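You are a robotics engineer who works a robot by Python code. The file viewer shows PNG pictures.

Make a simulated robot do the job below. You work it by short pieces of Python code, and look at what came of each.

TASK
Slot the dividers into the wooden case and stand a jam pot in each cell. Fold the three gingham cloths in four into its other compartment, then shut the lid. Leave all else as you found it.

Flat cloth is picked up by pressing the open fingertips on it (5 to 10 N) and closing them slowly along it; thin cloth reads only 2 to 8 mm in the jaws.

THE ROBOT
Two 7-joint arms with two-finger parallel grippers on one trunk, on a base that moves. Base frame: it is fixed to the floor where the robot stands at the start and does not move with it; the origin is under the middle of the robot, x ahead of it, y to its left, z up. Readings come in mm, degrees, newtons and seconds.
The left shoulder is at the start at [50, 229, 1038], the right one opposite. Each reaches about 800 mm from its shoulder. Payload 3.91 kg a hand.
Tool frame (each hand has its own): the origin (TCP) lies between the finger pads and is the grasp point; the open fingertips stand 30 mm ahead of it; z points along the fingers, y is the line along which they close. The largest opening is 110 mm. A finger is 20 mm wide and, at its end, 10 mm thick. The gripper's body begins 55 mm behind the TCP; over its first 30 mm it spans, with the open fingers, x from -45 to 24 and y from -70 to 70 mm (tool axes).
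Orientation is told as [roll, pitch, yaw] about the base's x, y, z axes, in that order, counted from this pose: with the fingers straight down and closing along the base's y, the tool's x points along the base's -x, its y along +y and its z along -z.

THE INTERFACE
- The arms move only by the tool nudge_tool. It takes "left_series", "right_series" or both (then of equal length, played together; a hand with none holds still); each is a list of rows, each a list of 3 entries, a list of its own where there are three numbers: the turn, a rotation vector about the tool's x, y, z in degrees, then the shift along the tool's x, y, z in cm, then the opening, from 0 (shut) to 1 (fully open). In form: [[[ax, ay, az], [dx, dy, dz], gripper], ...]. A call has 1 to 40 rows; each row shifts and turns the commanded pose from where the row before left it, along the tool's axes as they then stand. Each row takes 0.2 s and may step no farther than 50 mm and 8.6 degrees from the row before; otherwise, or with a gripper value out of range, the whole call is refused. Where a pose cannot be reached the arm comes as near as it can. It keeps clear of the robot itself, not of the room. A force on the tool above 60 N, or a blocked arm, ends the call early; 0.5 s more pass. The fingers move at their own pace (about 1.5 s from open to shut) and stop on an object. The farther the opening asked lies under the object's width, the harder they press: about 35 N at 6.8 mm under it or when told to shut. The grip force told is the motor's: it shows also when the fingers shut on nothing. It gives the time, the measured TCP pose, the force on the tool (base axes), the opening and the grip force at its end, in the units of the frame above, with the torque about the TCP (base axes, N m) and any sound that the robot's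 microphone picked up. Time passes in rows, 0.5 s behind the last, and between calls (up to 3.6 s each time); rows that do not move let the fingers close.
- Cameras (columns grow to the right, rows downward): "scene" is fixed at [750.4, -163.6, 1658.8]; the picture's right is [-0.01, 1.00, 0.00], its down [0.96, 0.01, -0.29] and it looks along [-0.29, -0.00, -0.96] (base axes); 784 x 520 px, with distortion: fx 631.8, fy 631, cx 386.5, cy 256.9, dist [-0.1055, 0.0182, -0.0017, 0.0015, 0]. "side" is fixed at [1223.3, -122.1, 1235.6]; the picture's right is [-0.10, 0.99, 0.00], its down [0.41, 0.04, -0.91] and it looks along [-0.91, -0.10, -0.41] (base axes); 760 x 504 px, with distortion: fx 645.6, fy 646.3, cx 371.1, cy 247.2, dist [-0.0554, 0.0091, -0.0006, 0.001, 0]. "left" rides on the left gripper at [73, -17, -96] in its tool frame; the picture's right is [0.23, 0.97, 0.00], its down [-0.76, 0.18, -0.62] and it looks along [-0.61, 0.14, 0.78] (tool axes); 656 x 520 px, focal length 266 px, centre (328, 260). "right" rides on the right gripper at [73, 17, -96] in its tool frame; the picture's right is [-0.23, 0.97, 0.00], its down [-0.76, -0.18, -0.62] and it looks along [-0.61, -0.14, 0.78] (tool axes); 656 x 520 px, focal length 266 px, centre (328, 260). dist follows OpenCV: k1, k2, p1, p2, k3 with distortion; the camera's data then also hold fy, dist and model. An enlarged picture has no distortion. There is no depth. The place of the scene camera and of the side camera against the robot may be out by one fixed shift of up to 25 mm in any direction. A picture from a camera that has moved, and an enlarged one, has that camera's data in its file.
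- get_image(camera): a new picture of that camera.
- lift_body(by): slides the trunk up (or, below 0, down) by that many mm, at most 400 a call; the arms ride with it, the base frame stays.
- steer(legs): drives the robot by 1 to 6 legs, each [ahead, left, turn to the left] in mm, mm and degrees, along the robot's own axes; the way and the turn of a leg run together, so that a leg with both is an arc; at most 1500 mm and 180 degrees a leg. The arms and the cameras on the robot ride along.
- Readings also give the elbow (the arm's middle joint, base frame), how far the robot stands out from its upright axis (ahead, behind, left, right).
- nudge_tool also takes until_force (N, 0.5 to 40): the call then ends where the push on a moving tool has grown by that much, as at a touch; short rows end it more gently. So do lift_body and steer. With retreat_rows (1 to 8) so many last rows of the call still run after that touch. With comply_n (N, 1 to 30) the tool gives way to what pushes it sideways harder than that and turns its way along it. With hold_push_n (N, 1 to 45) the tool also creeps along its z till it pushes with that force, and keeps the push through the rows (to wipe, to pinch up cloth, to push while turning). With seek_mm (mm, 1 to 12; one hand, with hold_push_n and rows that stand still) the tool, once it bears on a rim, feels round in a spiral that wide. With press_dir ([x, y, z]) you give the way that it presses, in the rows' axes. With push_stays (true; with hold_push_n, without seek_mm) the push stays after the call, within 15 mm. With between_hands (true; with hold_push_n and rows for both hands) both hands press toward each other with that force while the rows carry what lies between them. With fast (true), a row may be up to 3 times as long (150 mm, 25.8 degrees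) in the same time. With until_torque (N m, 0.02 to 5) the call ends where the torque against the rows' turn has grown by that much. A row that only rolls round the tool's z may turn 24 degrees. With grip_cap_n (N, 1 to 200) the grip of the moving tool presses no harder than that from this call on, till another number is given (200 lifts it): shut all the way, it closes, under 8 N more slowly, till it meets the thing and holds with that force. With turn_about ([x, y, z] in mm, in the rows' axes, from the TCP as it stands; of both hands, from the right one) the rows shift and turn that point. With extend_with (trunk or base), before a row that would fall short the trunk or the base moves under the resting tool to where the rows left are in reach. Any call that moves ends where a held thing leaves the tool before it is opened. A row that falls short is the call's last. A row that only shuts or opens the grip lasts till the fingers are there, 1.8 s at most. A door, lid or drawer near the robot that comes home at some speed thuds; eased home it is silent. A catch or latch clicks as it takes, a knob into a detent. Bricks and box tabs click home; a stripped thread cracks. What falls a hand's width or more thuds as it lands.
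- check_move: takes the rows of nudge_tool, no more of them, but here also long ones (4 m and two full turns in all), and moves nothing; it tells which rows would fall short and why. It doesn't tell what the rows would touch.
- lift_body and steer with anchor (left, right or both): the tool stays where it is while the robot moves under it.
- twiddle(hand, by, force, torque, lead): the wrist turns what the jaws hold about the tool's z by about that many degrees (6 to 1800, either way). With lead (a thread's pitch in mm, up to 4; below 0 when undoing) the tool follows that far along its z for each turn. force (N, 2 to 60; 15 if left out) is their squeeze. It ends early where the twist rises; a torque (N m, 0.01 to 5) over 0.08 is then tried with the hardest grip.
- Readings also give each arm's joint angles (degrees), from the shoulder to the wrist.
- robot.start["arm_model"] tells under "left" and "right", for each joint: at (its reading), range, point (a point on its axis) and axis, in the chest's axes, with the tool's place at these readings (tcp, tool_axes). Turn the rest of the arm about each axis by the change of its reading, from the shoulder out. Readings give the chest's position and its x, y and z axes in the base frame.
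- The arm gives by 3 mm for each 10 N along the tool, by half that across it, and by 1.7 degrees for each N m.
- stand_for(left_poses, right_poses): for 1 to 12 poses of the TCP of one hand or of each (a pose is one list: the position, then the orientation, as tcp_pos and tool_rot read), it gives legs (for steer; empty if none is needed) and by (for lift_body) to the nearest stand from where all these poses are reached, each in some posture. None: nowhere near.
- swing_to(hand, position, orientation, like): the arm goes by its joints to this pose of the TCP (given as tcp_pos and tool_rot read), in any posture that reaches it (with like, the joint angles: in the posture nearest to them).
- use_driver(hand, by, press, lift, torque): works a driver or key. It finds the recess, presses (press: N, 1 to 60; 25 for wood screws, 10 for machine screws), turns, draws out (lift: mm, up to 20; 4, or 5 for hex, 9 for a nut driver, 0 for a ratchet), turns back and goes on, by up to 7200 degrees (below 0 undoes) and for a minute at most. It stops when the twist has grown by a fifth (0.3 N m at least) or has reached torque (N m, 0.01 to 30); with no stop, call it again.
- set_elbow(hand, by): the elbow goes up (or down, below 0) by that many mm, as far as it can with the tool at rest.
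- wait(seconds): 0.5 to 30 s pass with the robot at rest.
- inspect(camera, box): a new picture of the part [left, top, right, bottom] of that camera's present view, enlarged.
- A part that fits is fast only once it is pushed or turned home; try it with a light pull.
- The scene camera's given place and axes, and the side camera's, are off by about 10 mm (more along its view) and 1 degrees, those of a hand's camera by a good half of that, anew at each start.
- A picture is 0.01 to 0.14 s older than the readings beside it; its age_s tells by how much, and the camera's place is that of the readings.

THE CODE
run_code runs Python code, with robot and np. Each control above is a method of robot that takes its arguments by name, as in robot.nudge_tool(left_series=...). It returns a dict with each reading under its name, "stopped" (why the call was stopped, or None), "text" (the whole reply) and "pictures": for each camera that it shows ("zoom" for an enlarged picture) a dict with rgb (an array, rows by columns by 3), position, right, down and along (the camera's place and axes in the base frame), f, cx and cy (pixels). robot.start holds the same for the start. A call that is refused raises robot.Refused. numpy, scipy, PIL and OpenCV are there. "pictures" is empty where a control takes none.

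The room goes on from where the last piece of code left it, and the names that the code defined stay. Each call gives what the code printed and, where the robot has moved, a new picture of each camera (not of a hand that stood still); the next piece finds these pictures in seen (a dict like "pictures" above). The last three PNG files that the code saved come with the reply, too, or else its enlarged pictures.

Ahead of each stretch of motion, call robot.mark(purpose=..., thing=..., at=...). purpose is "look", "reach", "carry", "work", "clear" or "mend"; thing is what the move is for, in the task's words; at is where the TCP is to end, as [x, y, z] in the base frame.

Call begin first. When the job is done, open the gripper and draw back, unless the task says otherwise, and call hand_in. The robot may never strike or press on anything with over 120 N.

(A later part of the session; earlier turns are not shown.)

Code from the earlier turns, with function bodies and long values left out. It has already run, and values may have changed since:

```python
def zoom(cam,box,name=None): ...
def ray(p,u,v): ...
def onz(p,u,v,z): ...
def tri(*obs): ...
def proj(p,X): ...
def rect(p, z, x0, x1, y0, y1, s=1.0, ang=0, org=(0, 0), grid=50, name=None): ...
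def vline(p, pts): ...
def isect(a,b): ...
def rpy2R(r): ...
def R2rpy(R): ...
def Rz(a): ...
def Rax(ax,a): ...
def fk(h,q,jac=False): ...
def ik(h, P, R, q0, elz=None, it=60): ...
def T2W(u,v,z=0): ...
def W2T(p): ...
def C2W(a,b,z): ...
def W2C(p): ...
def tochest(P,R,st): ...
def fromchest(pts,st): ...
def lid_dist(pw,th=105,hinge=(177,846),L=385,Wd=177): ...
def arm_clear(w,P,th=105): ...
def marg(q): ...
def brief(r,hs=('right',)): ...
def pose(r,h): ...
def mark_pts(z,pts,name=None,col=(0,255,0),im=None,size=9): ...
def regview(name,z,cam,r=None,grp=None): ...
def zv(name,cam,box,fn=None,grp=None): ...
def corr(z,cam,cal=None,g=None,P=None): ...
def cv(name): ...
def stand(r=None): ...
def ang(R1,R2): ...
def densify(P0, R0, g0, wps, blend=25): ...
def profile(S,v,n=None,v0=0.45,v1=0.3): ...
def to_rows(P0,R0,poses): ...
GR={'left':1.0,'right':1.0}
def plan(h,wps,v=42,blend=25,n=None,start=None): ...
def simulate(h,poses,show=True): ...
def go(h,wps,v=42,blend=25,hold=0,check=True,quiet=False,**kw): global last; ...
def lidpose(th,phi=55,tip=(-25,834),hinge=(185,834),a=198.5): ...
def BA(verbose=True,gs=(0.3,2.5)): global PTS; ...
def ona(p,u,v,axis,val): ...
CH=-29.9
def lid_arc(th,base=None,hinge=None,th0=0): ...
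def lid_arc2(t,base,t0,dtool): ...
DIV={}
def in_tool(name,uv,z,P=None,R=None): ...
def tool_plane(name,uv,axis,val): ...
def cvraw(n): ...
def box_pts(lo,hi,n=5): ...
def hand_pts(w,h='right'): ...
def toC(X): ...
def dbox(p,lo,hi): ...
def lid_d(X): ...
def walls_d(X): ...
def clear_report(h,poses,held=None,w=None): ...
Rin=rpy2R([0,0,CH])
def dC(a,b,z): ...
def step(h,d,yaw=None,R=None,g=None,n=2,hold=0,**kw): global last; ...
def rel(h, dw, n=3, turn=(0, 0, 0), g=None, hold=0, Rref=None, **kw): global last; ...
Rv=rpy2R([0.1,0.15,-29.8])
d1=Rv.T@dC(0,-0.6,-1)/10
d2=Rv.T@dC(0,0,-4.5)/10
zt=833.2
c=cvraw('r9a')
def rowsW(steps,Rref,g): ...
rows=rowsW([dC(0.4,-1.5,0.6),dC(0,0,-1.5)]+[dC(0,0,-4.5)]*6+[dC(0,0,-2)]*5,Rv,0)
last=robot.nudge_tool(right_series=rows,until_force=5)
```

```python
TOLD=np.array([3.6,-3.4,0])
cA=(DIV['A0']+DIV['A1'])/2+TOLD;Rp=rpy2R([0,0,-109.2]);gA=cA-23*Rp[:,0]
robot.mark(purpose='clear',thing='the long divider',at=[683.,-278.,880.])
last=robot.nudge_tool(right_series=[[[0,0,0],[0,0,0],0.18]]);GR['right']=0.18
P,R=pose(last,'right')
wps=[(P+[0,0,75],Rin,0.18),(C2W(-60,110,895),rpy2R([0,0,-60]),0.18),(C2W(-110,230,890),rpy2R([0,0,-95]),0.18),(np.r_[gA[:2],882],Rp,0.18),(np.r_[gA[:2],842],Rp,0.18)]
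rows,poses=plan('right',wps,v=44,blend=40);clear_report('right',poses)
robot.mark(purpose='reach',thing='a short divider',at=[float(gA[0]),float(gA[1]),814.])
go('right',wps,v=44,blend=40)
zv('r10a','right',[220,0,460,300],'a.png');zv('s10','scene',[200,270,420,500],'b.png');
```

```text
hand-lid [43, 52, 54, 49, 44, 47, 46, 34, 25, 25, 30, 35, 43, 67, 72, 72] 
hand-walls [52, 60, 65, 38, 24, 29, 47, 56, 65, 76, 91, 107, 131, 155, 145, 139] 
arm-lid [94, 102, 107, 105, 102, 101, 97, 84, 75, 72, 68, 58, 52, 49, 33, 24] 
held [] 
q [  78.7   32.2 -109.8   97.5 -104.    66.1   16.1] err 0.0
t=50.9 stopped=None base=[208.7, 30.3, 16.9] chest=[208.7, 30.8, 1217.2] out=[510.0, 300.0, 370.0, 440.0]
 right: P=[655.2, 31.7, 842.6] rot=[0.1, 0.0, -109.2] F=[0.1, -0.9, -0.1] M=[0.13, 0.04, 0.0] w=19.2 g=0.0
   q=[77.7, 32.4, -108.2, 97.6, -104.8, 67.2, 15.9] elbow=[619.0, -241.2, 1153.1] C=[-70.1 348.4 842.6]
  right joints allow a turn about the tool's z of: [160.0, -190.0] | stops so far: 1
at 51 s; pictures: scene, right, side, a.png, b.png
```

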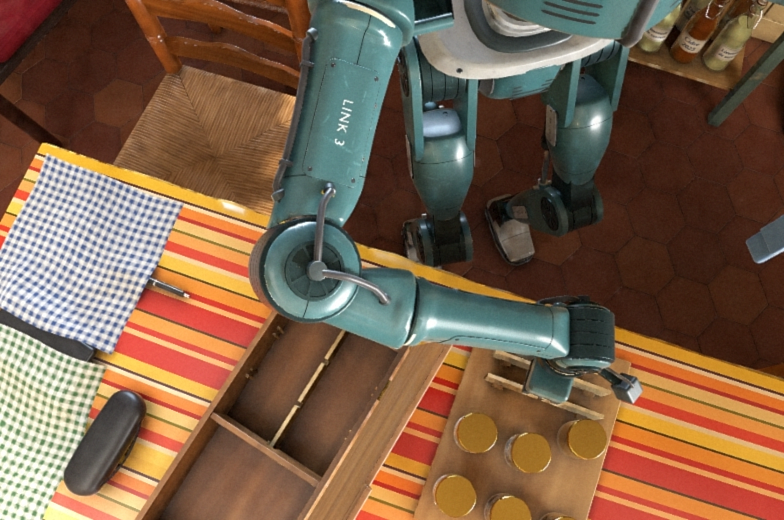

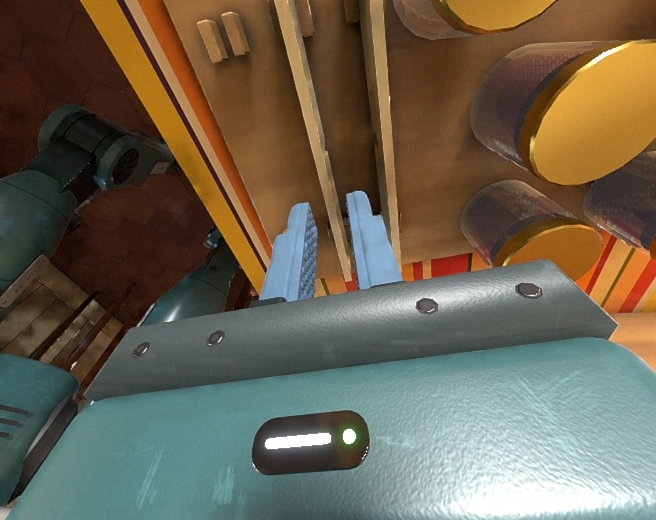

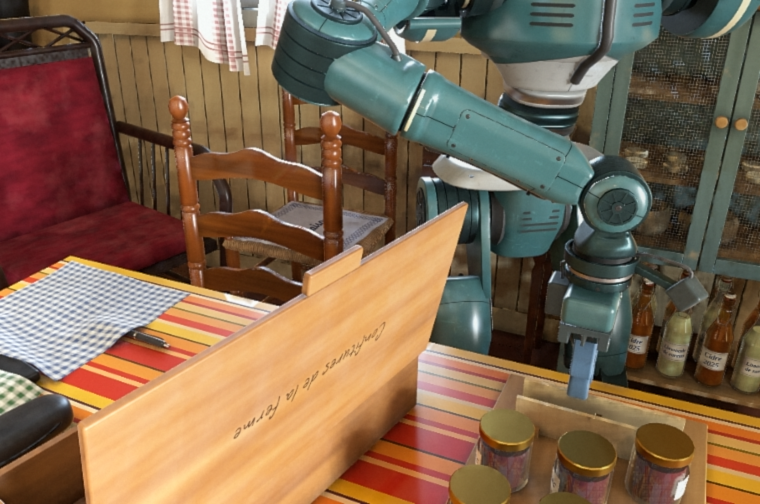

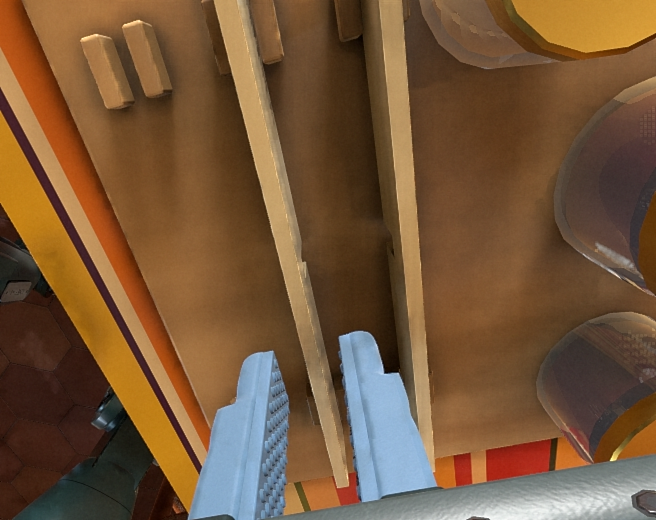

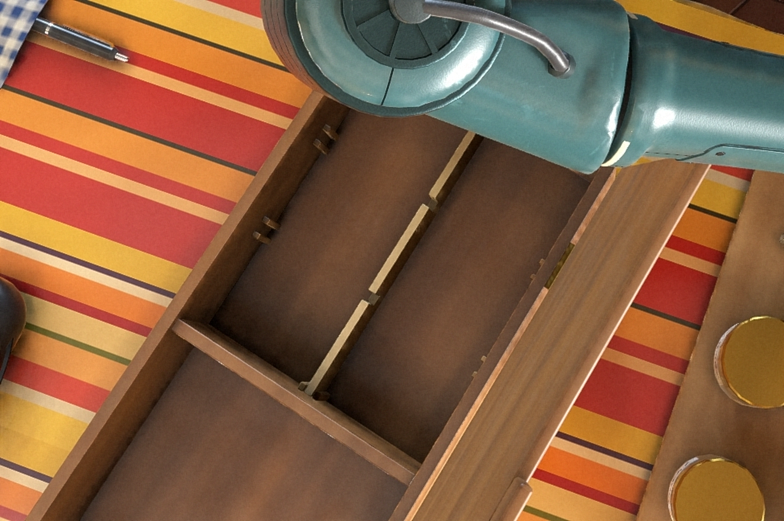

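```python
print([in_tool('r10a',uv,800.5)[0] for uv in [(214,0),(240,0),(283,262),(300,262),(337,488),(347,487)]], tool_plane('r10a',(274,351),2,30),tool_plane('r10a',(339,337),2,30))
print('B',[in_tool('r10a',uv,800.5)[0] for uv in [(377,0),(402,0),(420,420),(431,420)]])
print('slot',tool_plane('r10a',(305,262),1,3),tool_plane('r10a',(300,247),1,3))
last=robot.set_elbow(hand='right',by=55);brief(last)
```

```text
[array([90.1, -2. , 42.1]), array([88.8,  3.7, 42.1]), array([32.1, -1.4, 42.1]), array([30.9,  3.6, 42.1]), array([-62.2,  -2.7,  42.1]), array([-62.6,   1.5,  42.1])] [10.3 -9.6 30. ] [10.2 10.8 30. ]
B [array([82. , 33.6, 42.2]), array([80.7, 39.1, 42.2]), array([-35.2,  34.3,  42.2]), array([-36.2,  38.3,  42.2])]
slot [21.3  3.  75.5] [29.   3.  66.4]
t=52.0 stopped=None base=[208.7, 30.3, 16.9] chest=[208.8, 30.6, 1217.6] out=[510.0, 300.0, 370.0, 430.0]
 right: P=[654.3, 30.8, 842.5] rot=[0.1, 0.2, -109.1] F=[0.4, -0.6, -0.2] M=[0.08, 0.06, 0.0] w=19.2 g=0.0
   q=[90.0, 27.2, -125.3, 97.9, -95.8, 54.9, 18.4] elbow=[630.9, -213.9, 1206.0] C=[-70.4 347.2 842.5]
  stops so far: 1
at 52 s; pictures: scene, side
```

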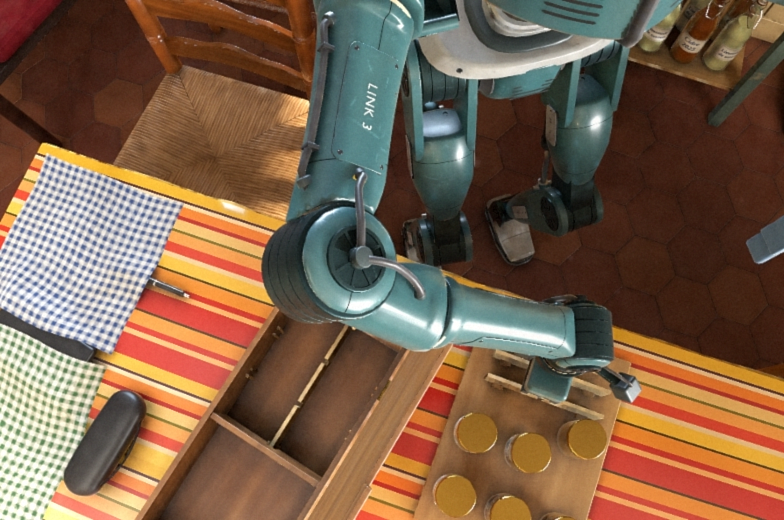

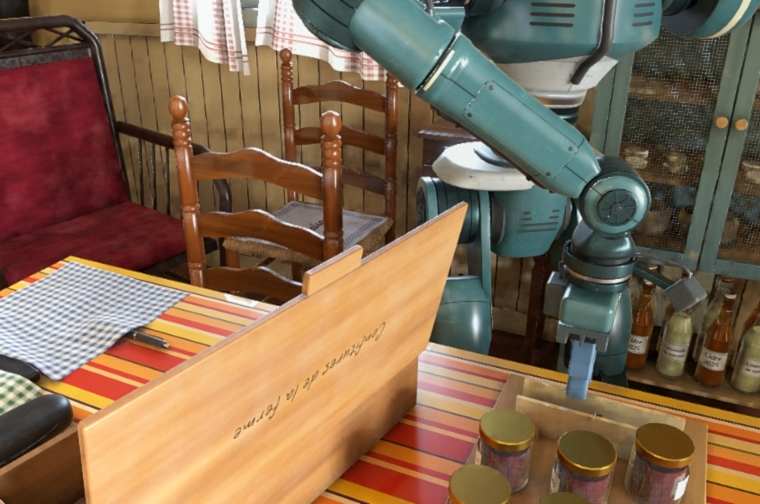

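```python
robot.mark(purpose='reach',thing='a short divider',at=[654.,31.,814.])
rows=[[[0,0,0.15],[0,-0.01,1.0],0.17],[[0,0,0.15],[0,-0.01,1.2],0.17],[[0,0,0.1],[0,0,0.65],0.16],[[0,0,0],[0,0,0],0.0]]
last=robot.nudge_tool(right_series=rows);GR['right']=0;brief(last)
zv('r11a','right',[220,0,460,300],'a.png');zv('d11','side',[500,310,700,470],'b.png');
```

```text
t=53.8 stopped=None base=[208.7, 30.3, 16.9] chest=[208.8, 30.7, 1217.8] out=[510.0, 300.0, 370.0, 420.0]
 right: P=[654.5, 30.8, 813.6] rot=[0.0, 0.0, -109.6] F=[0.0, -0.6, 0.2] M=[0.08, 0.04, -0.01] w=4.2 g=25.1
   q=[86.1, 25.7, -125.9, 94.1, -97.6, 53.0, 18.6] elbow=[630.0, -207.0, 1185.9] C=[-70.3 347.3 813.6]
  right joints allow a turn about the tool's z of: [160.0, -190.0] | stops so far: 1
at 54 s; pictures: scene, right, side, a.png, b.png
```

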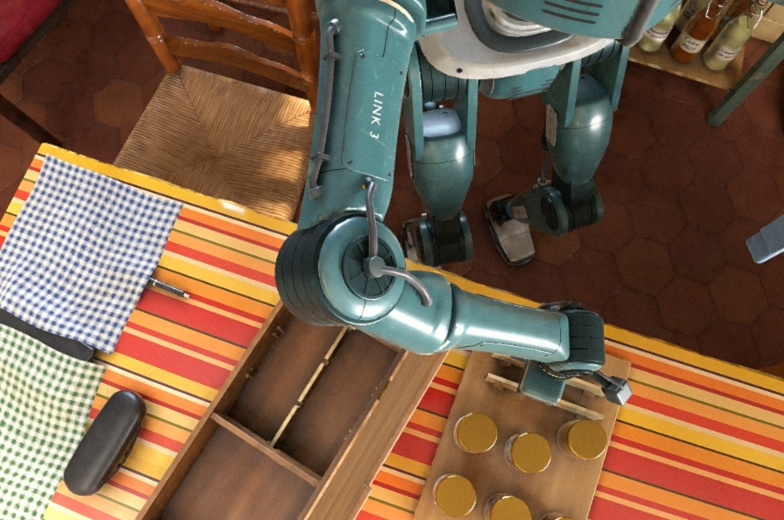

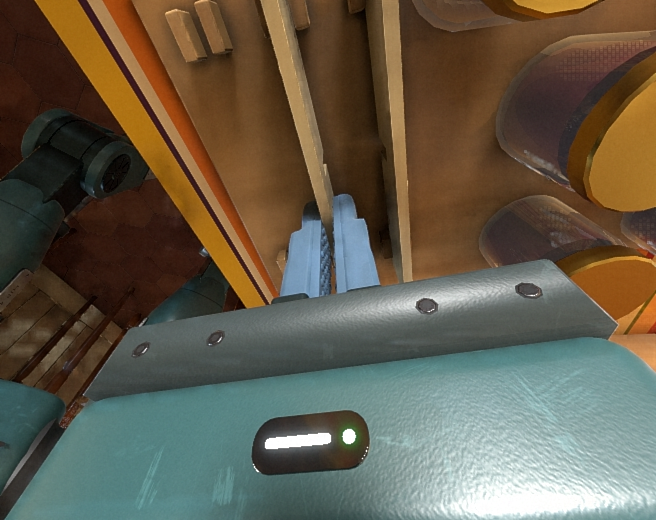

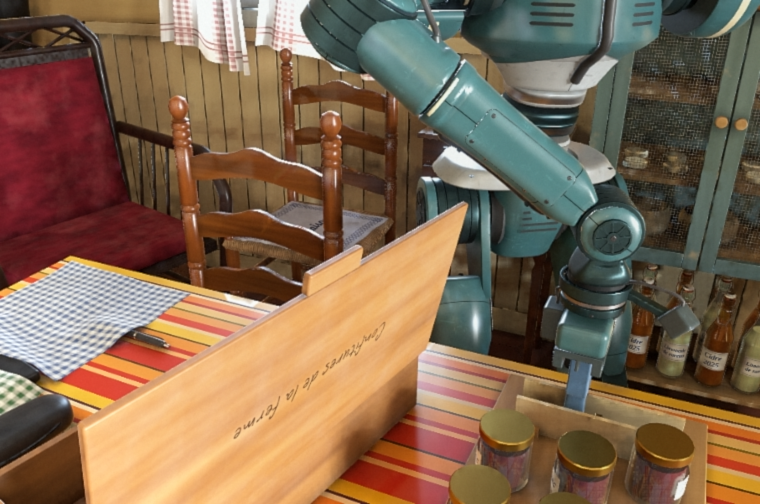

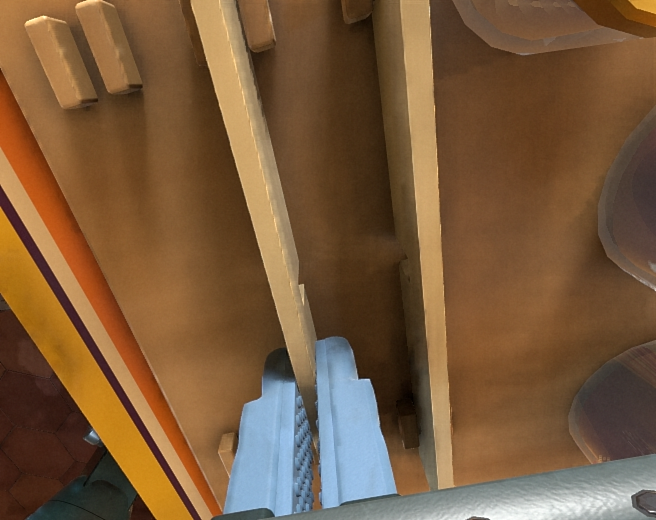

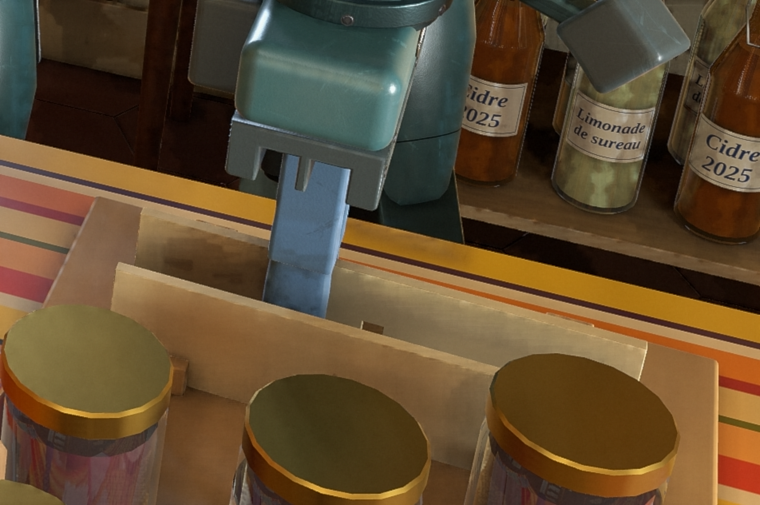

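```python
HS=box_pts((-62,-2.5,13),(104,2.5,49),9)
Rs=rpy2R([0,0,CH-90+0.1]);P,R=pose(last,'right')
wps=[(P+[0,0,80],R,0),(C2W(-110,230,905),rpy2R([0,0,-115]),0),(C2W(-95,55,905),Rs,0),(C2W(120,68,905),Rs,0),(C2W(141.3,72.1,890.5),Rs,0)]
rows,poses=plan('right',wps,v=42,blend=45);clear_report('right',poses,HS,5)
robot.mark(purpose='carry',thing='a short divider',at=[float(x) for x in C2W(141.3,72.1,812.5)])
t=robot.check_move(right_series=rows)['text'];print(t)
```

```text
hand-lid [71, 70, 57, 37, 28, 37, 40, 61, 62, 68, 64, 61, 59, 56, 54, 49, 46] 
hand-walls [133, 149, 149, 126, 108, 97, 94, 91, 88, 76, 52, 37, 38, 56, 58, 56, 54] 
arm-lid [34, 56, 70, 71, 75, 82, 93, 112, 122, 143, 155, 148, 145, 143, 141, 135, 130] 
held [104, 96, 82, 73, 83, 94, 95, 92, 90, 78, 50, 19, 18, 18, 18, 10, 3] 
q [  89.8   82.9 -115.2   99.4  -94.5   64.9  -25.8] err 11.1
right hand would fall short: row 9 (row 9: joint 4 at its end (1 is at the shoulder); short by 17.0 mm and 0.0 degrees; another posture of the arm reaches the last pose; with extend_with the robot looks for a place from which the rows are in reach)
at 54 s; pictures: scene, side
```

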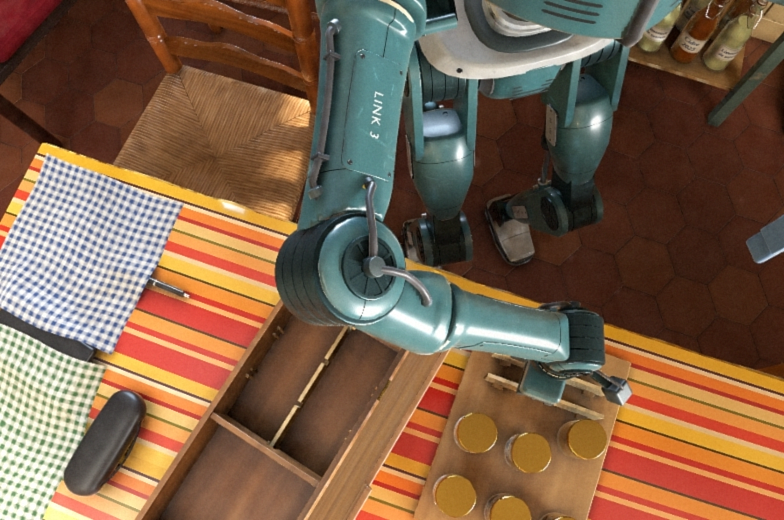

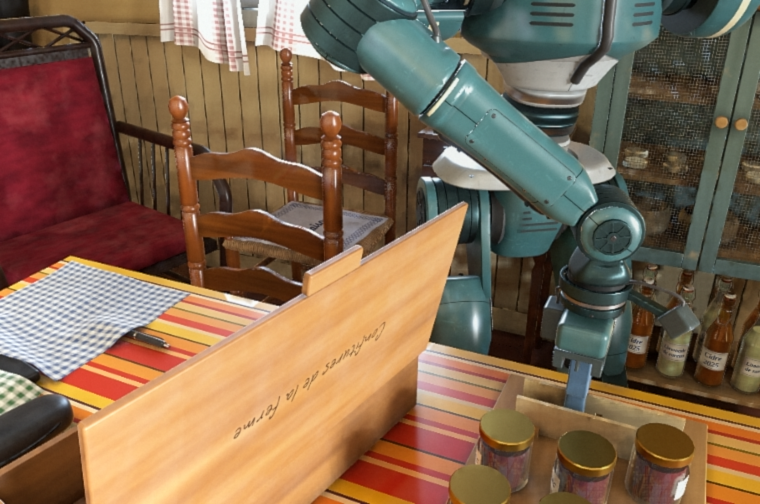

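```python
wps=[(P+[0,0,80],R,0),(C2W(-110,240,905),rpy2R([0,0,-115]),0),(C2W(-75,105,905),Rs,0),(C2W(10,62,905),Rs,0),(C2W(120,68,905),Rs,0),(C2W(141.3,72.1,890.5),Rs,0)]
rows,poses=plan('right',wps,v=40,blend=45);clear_report('right',poses,HS,5)
if go('right',wps,v=40,blend=45):
    zv('r12a','right',[150,0,520,320],'a.png');zv('s12a','scene',[220,340,400,470],'b.png');zv('s12b','scene',[300,400,390,460],'c.png')
```

```text
hand-lid [71, 71, 58, 39, 28, 33, 29, 44, 28, 32, 48, 56, 56, 54, 49, 46] 
hand-walls [133, 149, 151, 129, 111, 96, 85, 77, 63, 44, 36, 40, 57, 58, 56, 54] 
arm-lid [33, 55, 70, 72, 75, 79, 83, 97, 113, 125, 135, 143, 142, 140, 135, 130] 
held [104, 97, 84, 75, 84, 91, 86, 78, 61, 34, 15, 18, 18, 17, 10, 3] 
q [ 113.5   80.  -142.7   99.4  -90.8   60.3  -25.6] err 0.1
t=57.5 stopped=None base=[208.6, 30.3, 16.9] chest=[208.8, 30.7, 1217.4] out=[460.0, 300.0, 370.0, 590.0]
 right: P=[701.2, -313.0, 890.3] rot=[0.0, -0.1, -119.7] F=[0.5, -0.5, 0.2] M=[0.07, 0.08, 0.0] w=4.2 g=21.1
   q=[90.7, 82.6, -116.2, 99.3, -94.4, 64.9, -25.8] elbow=[466.0, -449.1, 1209.1] C=[141.6  72.5 890.3]
  right joints allow a turn about the tool's z of: [190.0, -140.0] | stops so far: 1
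at 57 s; pictures: scene, right, side, a.png, b.png, c.png
```

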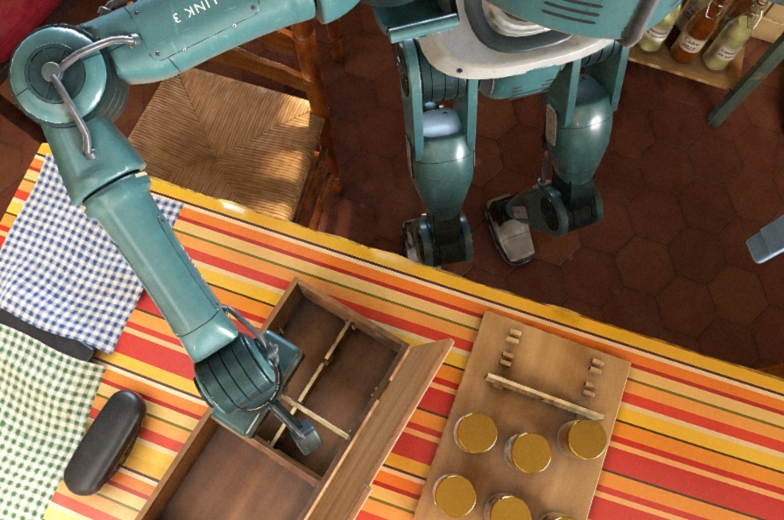

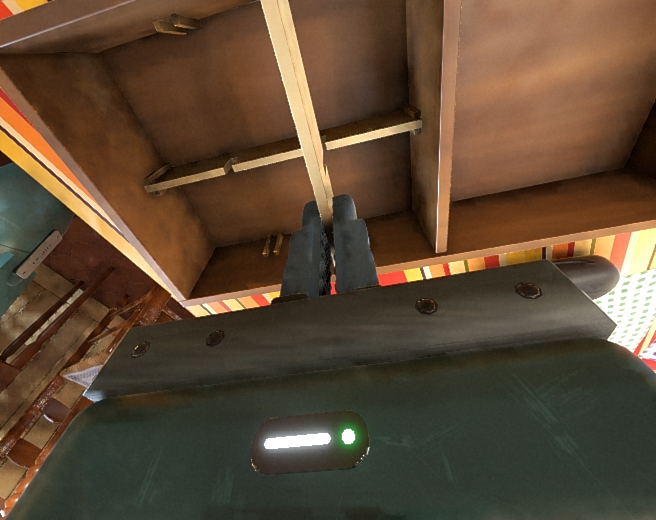

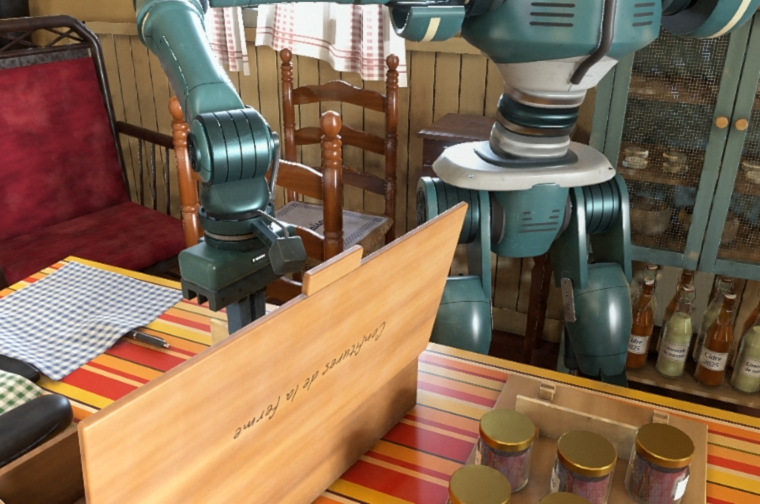

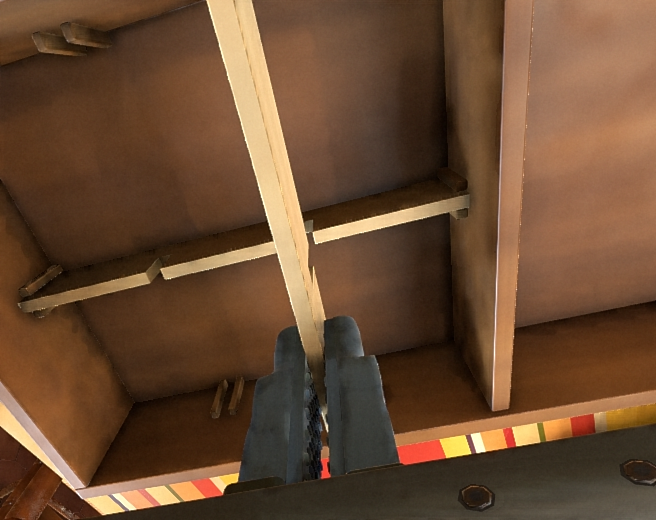

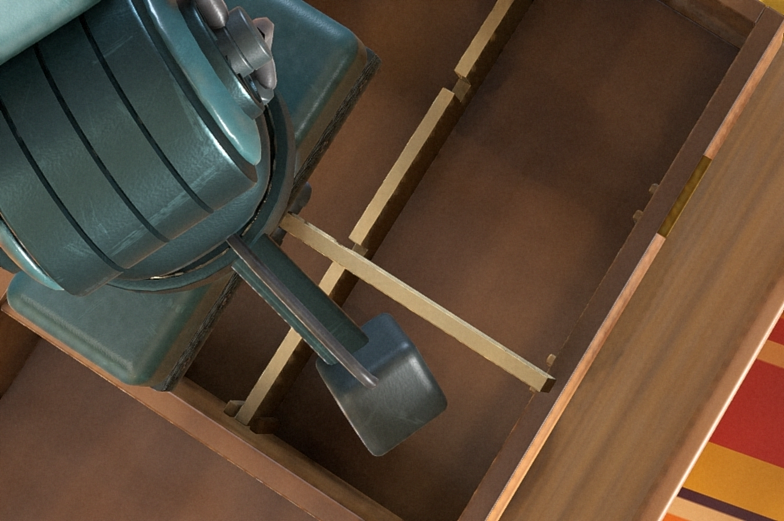

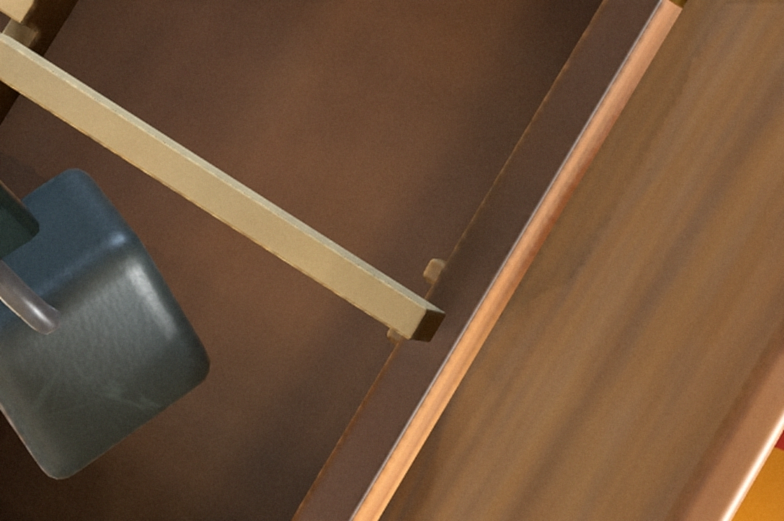

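```python
c=cv('s12b');zt=877
print('end top',[W2C(onz(c,*uv,zt)) for uv in [(427,309),(408,339),(20,44),(0,80)]],'bottom',[W2C(onz(c,*uv,zt-35)) for uv in [(445,313),(428,342)]])
print('wall',[W2C(onz(c,*uv,838)) for uv in [(440,275),(395,350),(603,0),(295,519)]],'rails',[W2C(onz(c,*uv,798)) for uv in [(433,259),(423,276),(388,336)]])
c=cv('s12a');print('div',[W2C(onz(c,*uv,zt)) for uv in [(291,213),(279,225)]],'notches',[W2C(onz(c,*uv,799.4)) for uv in [(454,72),(466,78),(444,88),(455,95),(349,238),(360,245)]])
c=cvraw('r12a')
print('hand: long div',[W2C(onz(c,*uv,799.4)) for uv in [(146,272),(150,284),(161,268),(164,279),(313,232),(315,244),(469,195),(469,208),(19,305),(23,313)]])
print('hand: rails',[W2C(onz(c,*uv,798)) for uv in [(38,38),(68,28),(214,415),(232,412)]])
print('hand: div',[W2C(onz(c,*uv,zt)) for uv in [(207,0),(233,0),(277,250),(293,247)]],'notch',ona(c,313,266,0,144),ona(c,309,247,0,144))
```

```text
end top [array([135.4, 183.3, 877. ]), array([140.3, 183.1, 877. ]), array([134.6, 112.5, 877. ]), array([140.4, 112.8, 877. ])] bottom [array([135.2, 183.7, 842. ]), array([140.1, 183.8, 842. ])]
wall [array([131. , 179.9, 838. ]), array([143.8, 179.9, 838. ]), array([ 83.6, 179.7, 838. ]), array([172., 180., 838.])] rails [array([130.1, 175.1, 798. ]), array([133.1, 175.1, 798. ]), array([143.8, 175.2, 798. ])]
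div [array([135.1,  86.6, 877. ]), array([140.2,  85.4, 877. ])] notches [array([ 66. ,  94.5, 799.4]), array([ 65.6,  99.3, 799.4]), array([ 72.6,  94.5, 799.4]), array([ 72.6,  99.2, 799.4]), array([133.4,  94.3, 799.4]), array([133.4,  98.9, 799.4])]
hand: long div [array([ 68.1,  95. , 799.4]), array([ 67.4,  89.6, 799.4]), array([ 75.4,  95.1, 799.4]), array([ 74.5,  90.3, 799.4]), array([144.1,  94.8, 799.4]), array([143.9,  89.9, 799.4]), array([208.4,  94.5, 799.4]), array([208.4,  89.6, 799.4]), array([  3.9,  94. , 799.4]), array([  3.2,  90.1, 799.4])]
hand: rails [array([ 68.2, 174.6, 798. ]), array([ 79.4, 174.7, 798. ]), array([ 67.9,  12.1, 798. ]), array([ 78.4,  11.8, 798. ])]
hand: div [array([138.2, 159.6, 877. ]), array([143. , 158.5, 877. ]), array([138.4, 112.1, 877. ]), array([142.6, 111.9, 877. ])] notch [144.   94.7 841.8] [144.  100.7 840.2]
at 57 s; pictures: none, as the robot has not moved
```

```python
Rv=rpy2R([0,0,-119.75])
rel('right',dC(-0.6,-4.6,-2.5),n=2,Rref=Rv)
zv('r13a','right',[150,0,520,320],'a.png');zv('s13b','scene',[300,400,390,460],'c.png');
```

```text
t=58.2 stopped=None base=[208.7, 30.3, 16.9] chest=[208.9, 30.7, 1217.4] out=[460.0, 300.0, 370.0, 590.0]
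 right: P=[698.0, -316.4, 888.4] rot=[0.1, 0.0, -119.7] F=[0.2, -0.7, -0.1] M=[0.09, 0.04, 0.0] w=4.2 g=20.7
   q=[90.4, 83.3, -116.2, 99.6, -94.7, 64.5, -26.2] elbow=[463.0, -451.0, 1209.0] C=[140.5  68.  888.4]
  right joints allow a turn about the tool's z of: [190.0, -140.0] | stops so far: 1
at 58 s; pictures: scene, right, side, a.png, c.png
```

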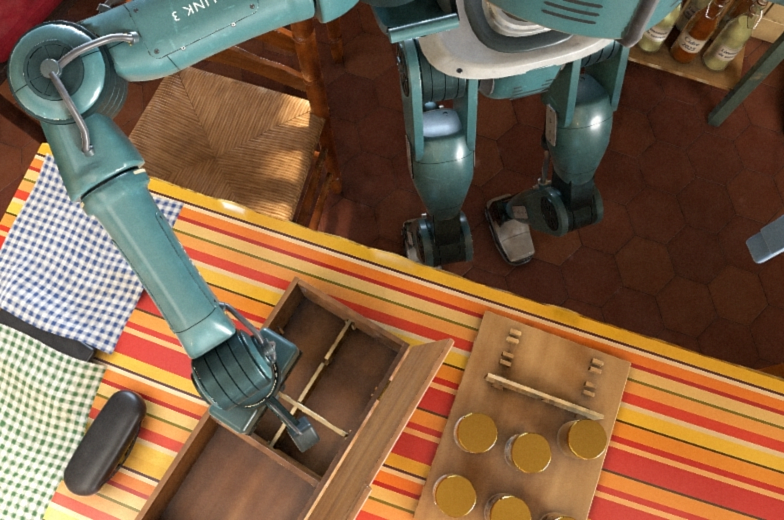

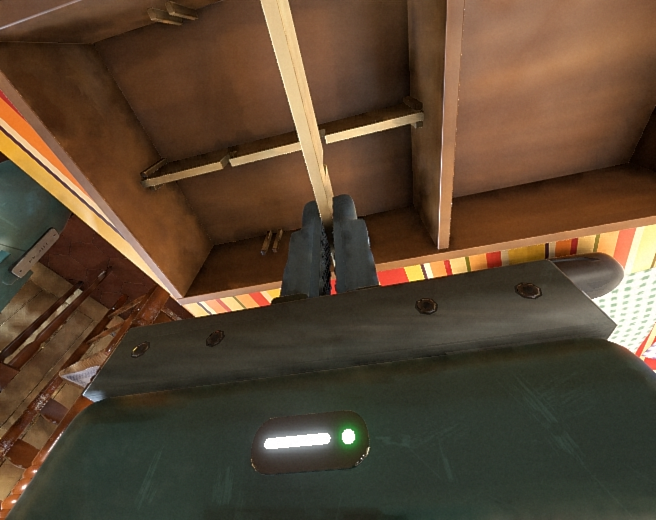

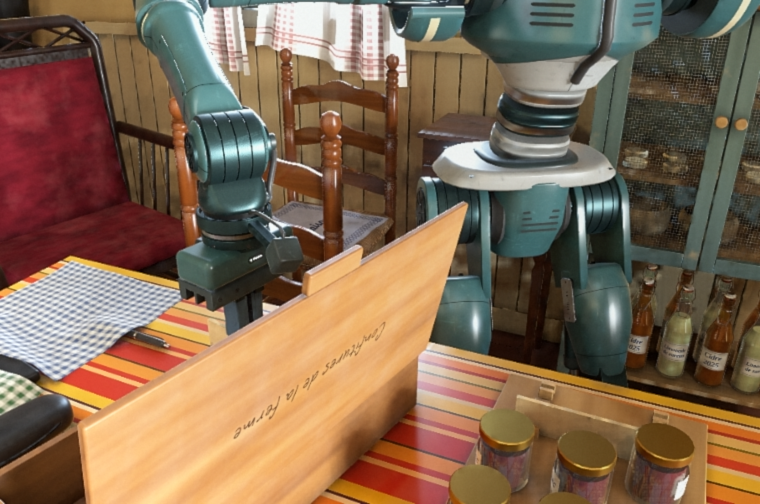

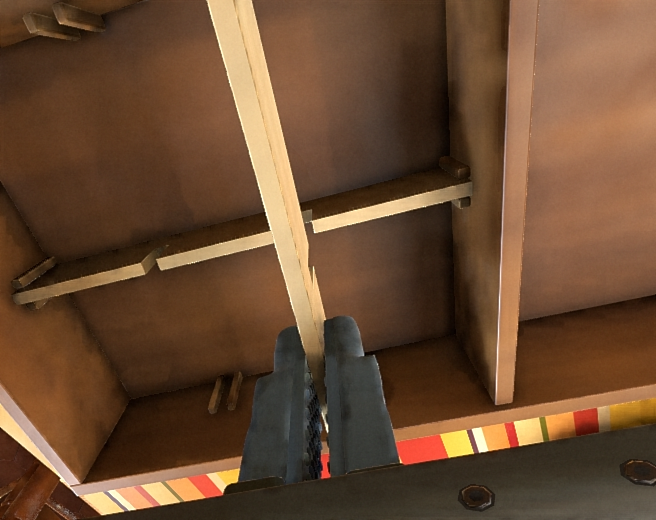

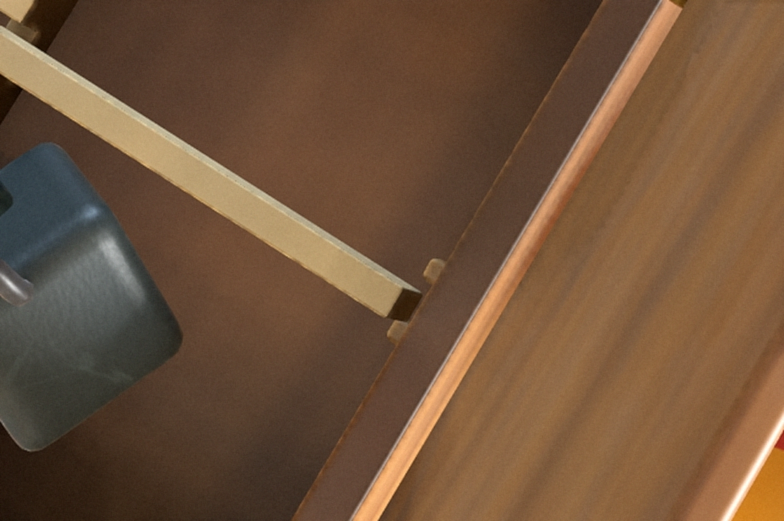

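```python
c=cv('s13b');zt=875
print('end top',[W2C(onz(c,*uv,zt)) for uv in [(405,288),(387,318),(0,26),(0,73)]],'bottom',[W2C(onz(c,*uv,zt-35)) for uv in [(423,293),(406,321)]])
rel('right',dC(0,0,-38.5),n=8,Rref=Rv,until_force=4)
zv('r13a','right',[150,0,520,320],'a.png');zv('s13b','scene',[300,400,390,460],'c.png');
```

```text
end top [array([134.6, 178.9, 875. ]), array([139.5, 178.9, 875. ]), array([134.1, 108.2, 875. ]), array([139.7, 111.9, 875. ])] bottom [array([134.5, 179.2, 840. ]), array([139.3, 179.2, 840. ])]
t=60.2 stopped=None base=[208.7, 30.3, 16.9] chest=[208.9, 30.7, 1217.6] out=[460.0, 300.0, 370.0, 590.0]
 right: P=[698.0, -316.5, 849.5] rot=[0.0, -0.1, -119.7] F=[-0.3, 0.0, 0.0] M=[-0.01, -0.04, 0.0] w=4.2 g=20.9
   q=[89.1, 79.3, -122.7, 95.7, -94.1, 56.7, -25.8] elbow=[481.1, -440.9, 1206.1] C=[140.6  67.9 849.5]
  right joints allow a turn about the tool's z of: [190.0, -140.0] | stops so far: 1
at 60 s; pictures: scene, right, side, a.png, c.png
```

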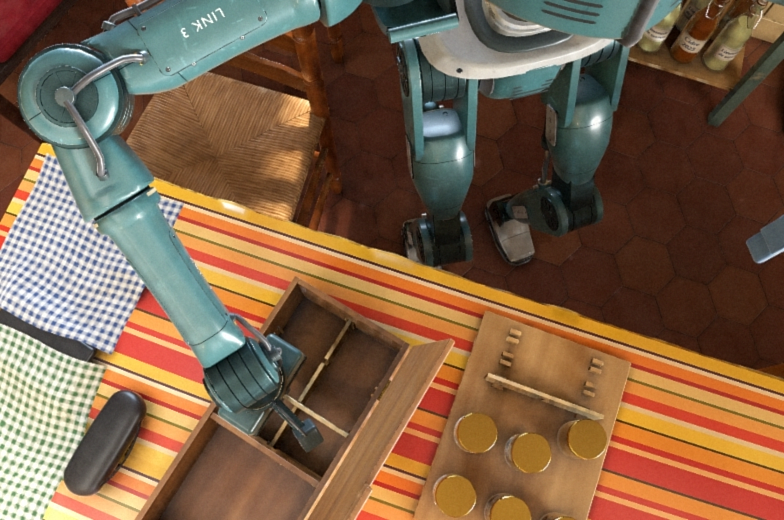

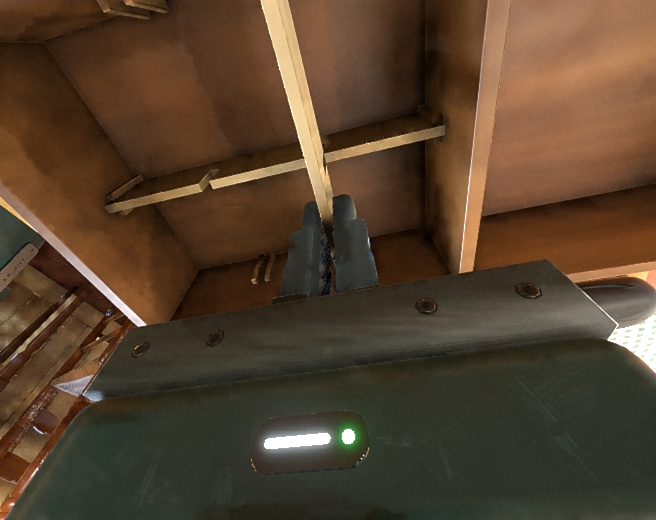

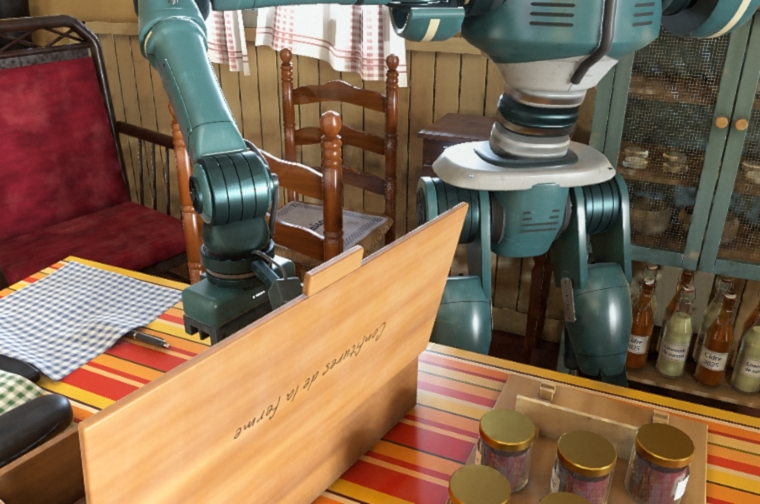

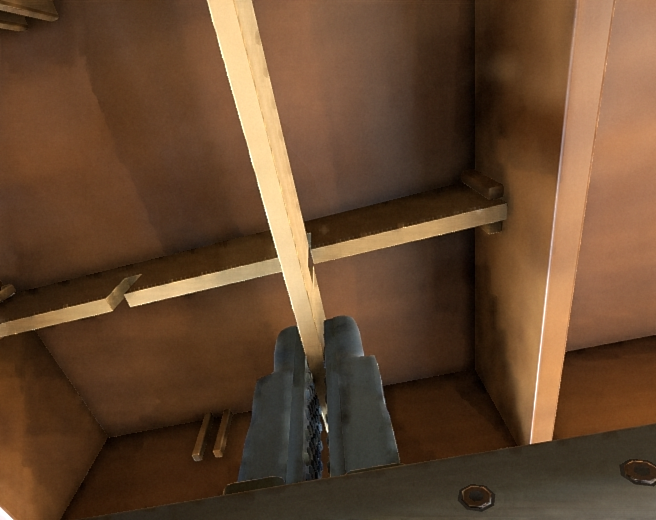

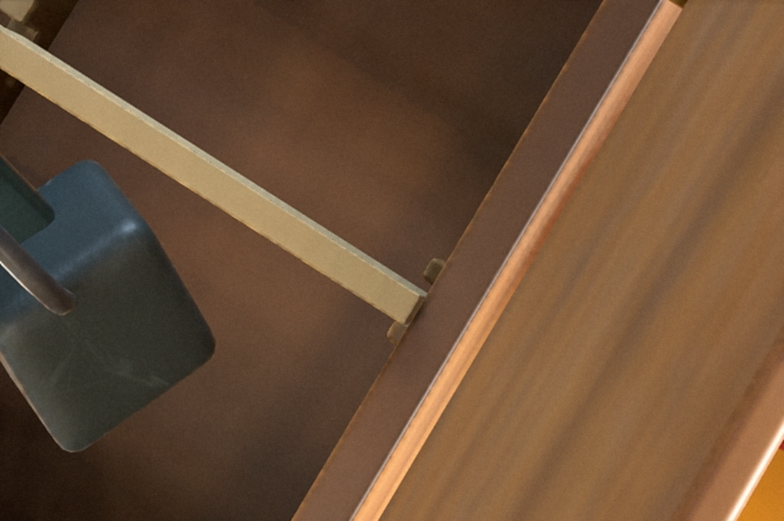

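```python
c=cv('s13b');zt=836
print('end top',[W2C(onz(c,*uv,zt)) for uv in [(422,295),(403,324),(0,26),(0,69)]])
rows=rowsW([dC(0,0,-2)]*2+[dC(0,0,-4.5)]*6+[dC(0,0,-2)]*5,Rv,0)
last=robot.nudge_tool(right_series=rows,until_force=5);brief(last)
zv('r13a','right',[150,0,520,320],'a.png');zv('s13b','scene',[260,380,390,467],'c.png');
```

```text
end top [array([134.9, 179. , 836. ]), array([140. , 178.8, 836. ]), array([134.8, 102.1, 836. ]), array([140.2, 105.7, 836. ])]
t=61.5 stopped=stopped in row 4 (right hand): the force on the tool changed by as much as was asked; the commanded pose now lies on the row's line, as far along as the tool got base=[208.6, 30.3, 16.9] chest=[208.7, 30.8, 1217.6] out=[460.0, 300.0, 370.0, 590.0]
 right: P=[698.2, -316.4, 845.7] rot=[0.1, -0.1, -119.6] F=[-0.5, -0.4, -0.4] M=[0.01, -0.02, 0.0] w=4.2 g=21.1
   q=[88.3, 78.9, -122.6, 95.3, -94.1, 56.0, -25.8] elbow=[483.0, -440.1, 1205.1] C=[140.7  68.1 845.7]
  right joints allow a turn about the tool's z of: [190.0, -140.0] | stops so far: 1 | stopped in row 4 (right hand): the force on the tool changed by as much as was asked; the commanded pose now lies on the row's line, as far along as the tool got
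at 62 s; pictures: scene, right, side, a.png, c.png
```

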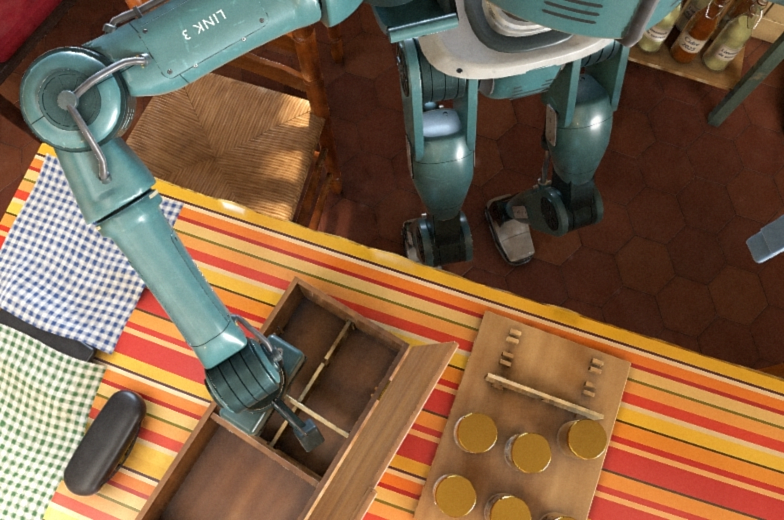

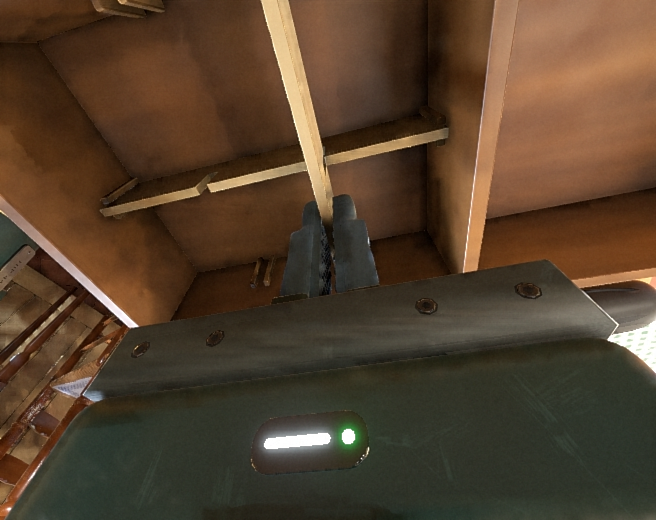

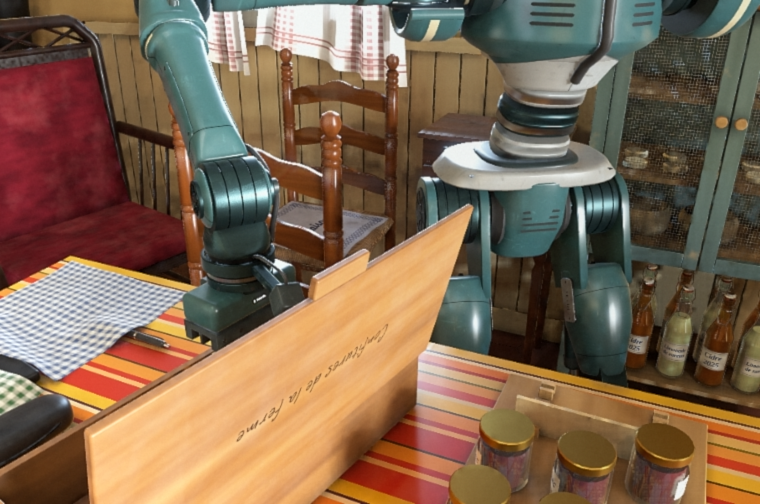

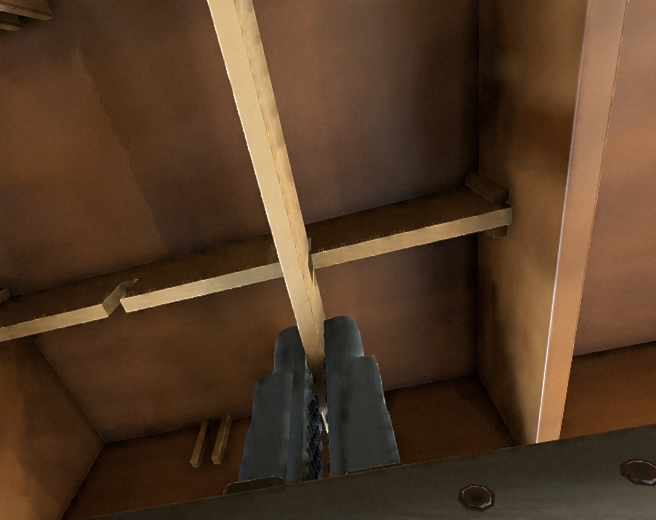

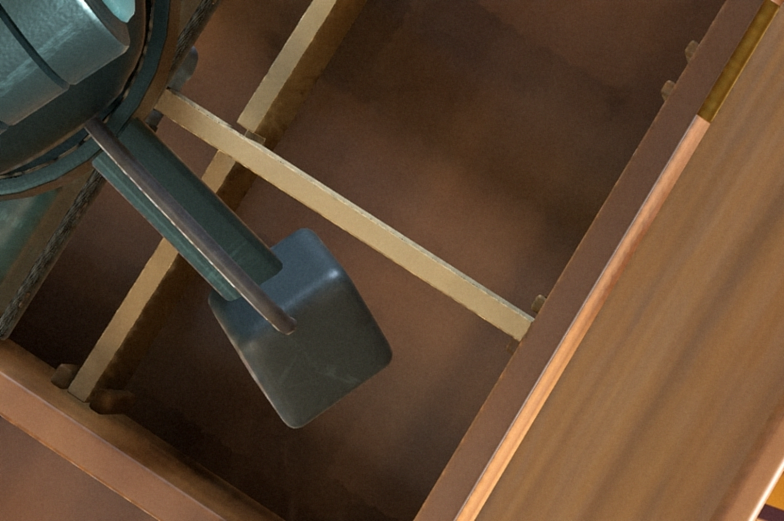

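```python
c=cv('s13b');zt=832
print('div',[W2C(onz(c,*uv,zt)) for uv in [(533,318),(519,342),(169,90),(155,110)]],'rails',[W2C(onz(c,*uv,798)) for uv in [(539,295),(532,307),(692,40),(662,95)]],'notch',[W2C(onz(c,*uv,799.4)) for uv in [(237,121),(254,131)]])
rows=rowsW([dC(-1.1,0,0.7),dC(0,0,-1.5)]+[dC(0,0,-4.5)]*6+[dC(0,0,-2)]*4,Rv,0);rows[0][0]=[0,0,0.2]
last=robot.nudge_tool(right_series=rows,until_force=5);brief(last)
zv('r13a','right',[150,0,520,320],'a.png');zv('s13b','scene',[260,380,390,467],'c.png');
```

```text
div [array([134.3, 179. , 832. ]), array([140.3, 179. , 832. ]), array([134.9,  82.4, 832. ]), array([140.2,  82.1, 832. ])] rails [array([129.9, 175.2, 798. ]), array([133. , 175.3, 798. ]), array([ 62.3, 175.3, 798. ]), array([ 76.7, 175.9, 798. ])] notch [array([133.2,  94.1, 799.4]), array([133.1,  98.7, 799.4])]
t=64.8 stopped=stopped in row 12 (right hand): the force on the tool changed by as much as was asked; the commanded pose now lies on the row's line, as far along as the tool got base=[208.7, 30.3, 16.9] chest=[208.8, 30.8, 1217.6] out=[460.0, 300.0, 370.0, 580.0]
 right: P=[697.0, -315.8, 811.9] rot=[0.1, -0.1, -120.1] F=[-0.2, -0.3, 1.0] M=[-0.06, 0.02, 0.03] w=4.2 g=21.5
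   q=[83.2, 75.3, -123.4, 91.5, -93.7, 50.1, -24.9] elbow=[497.1, -430.1, 1195.2] C=[139.3  68.  811.9]
  right joints allow a turn about the tool's z of: [190.0, -140.0] | stops so far: 1 | stopped in row 12 (right hand): the force on the tool changed by as much as was asked; the commanded pose now lies on the row's line, as far along as the tool got
at 65 s; pictures: scene, right, side, a.png, c.png
```

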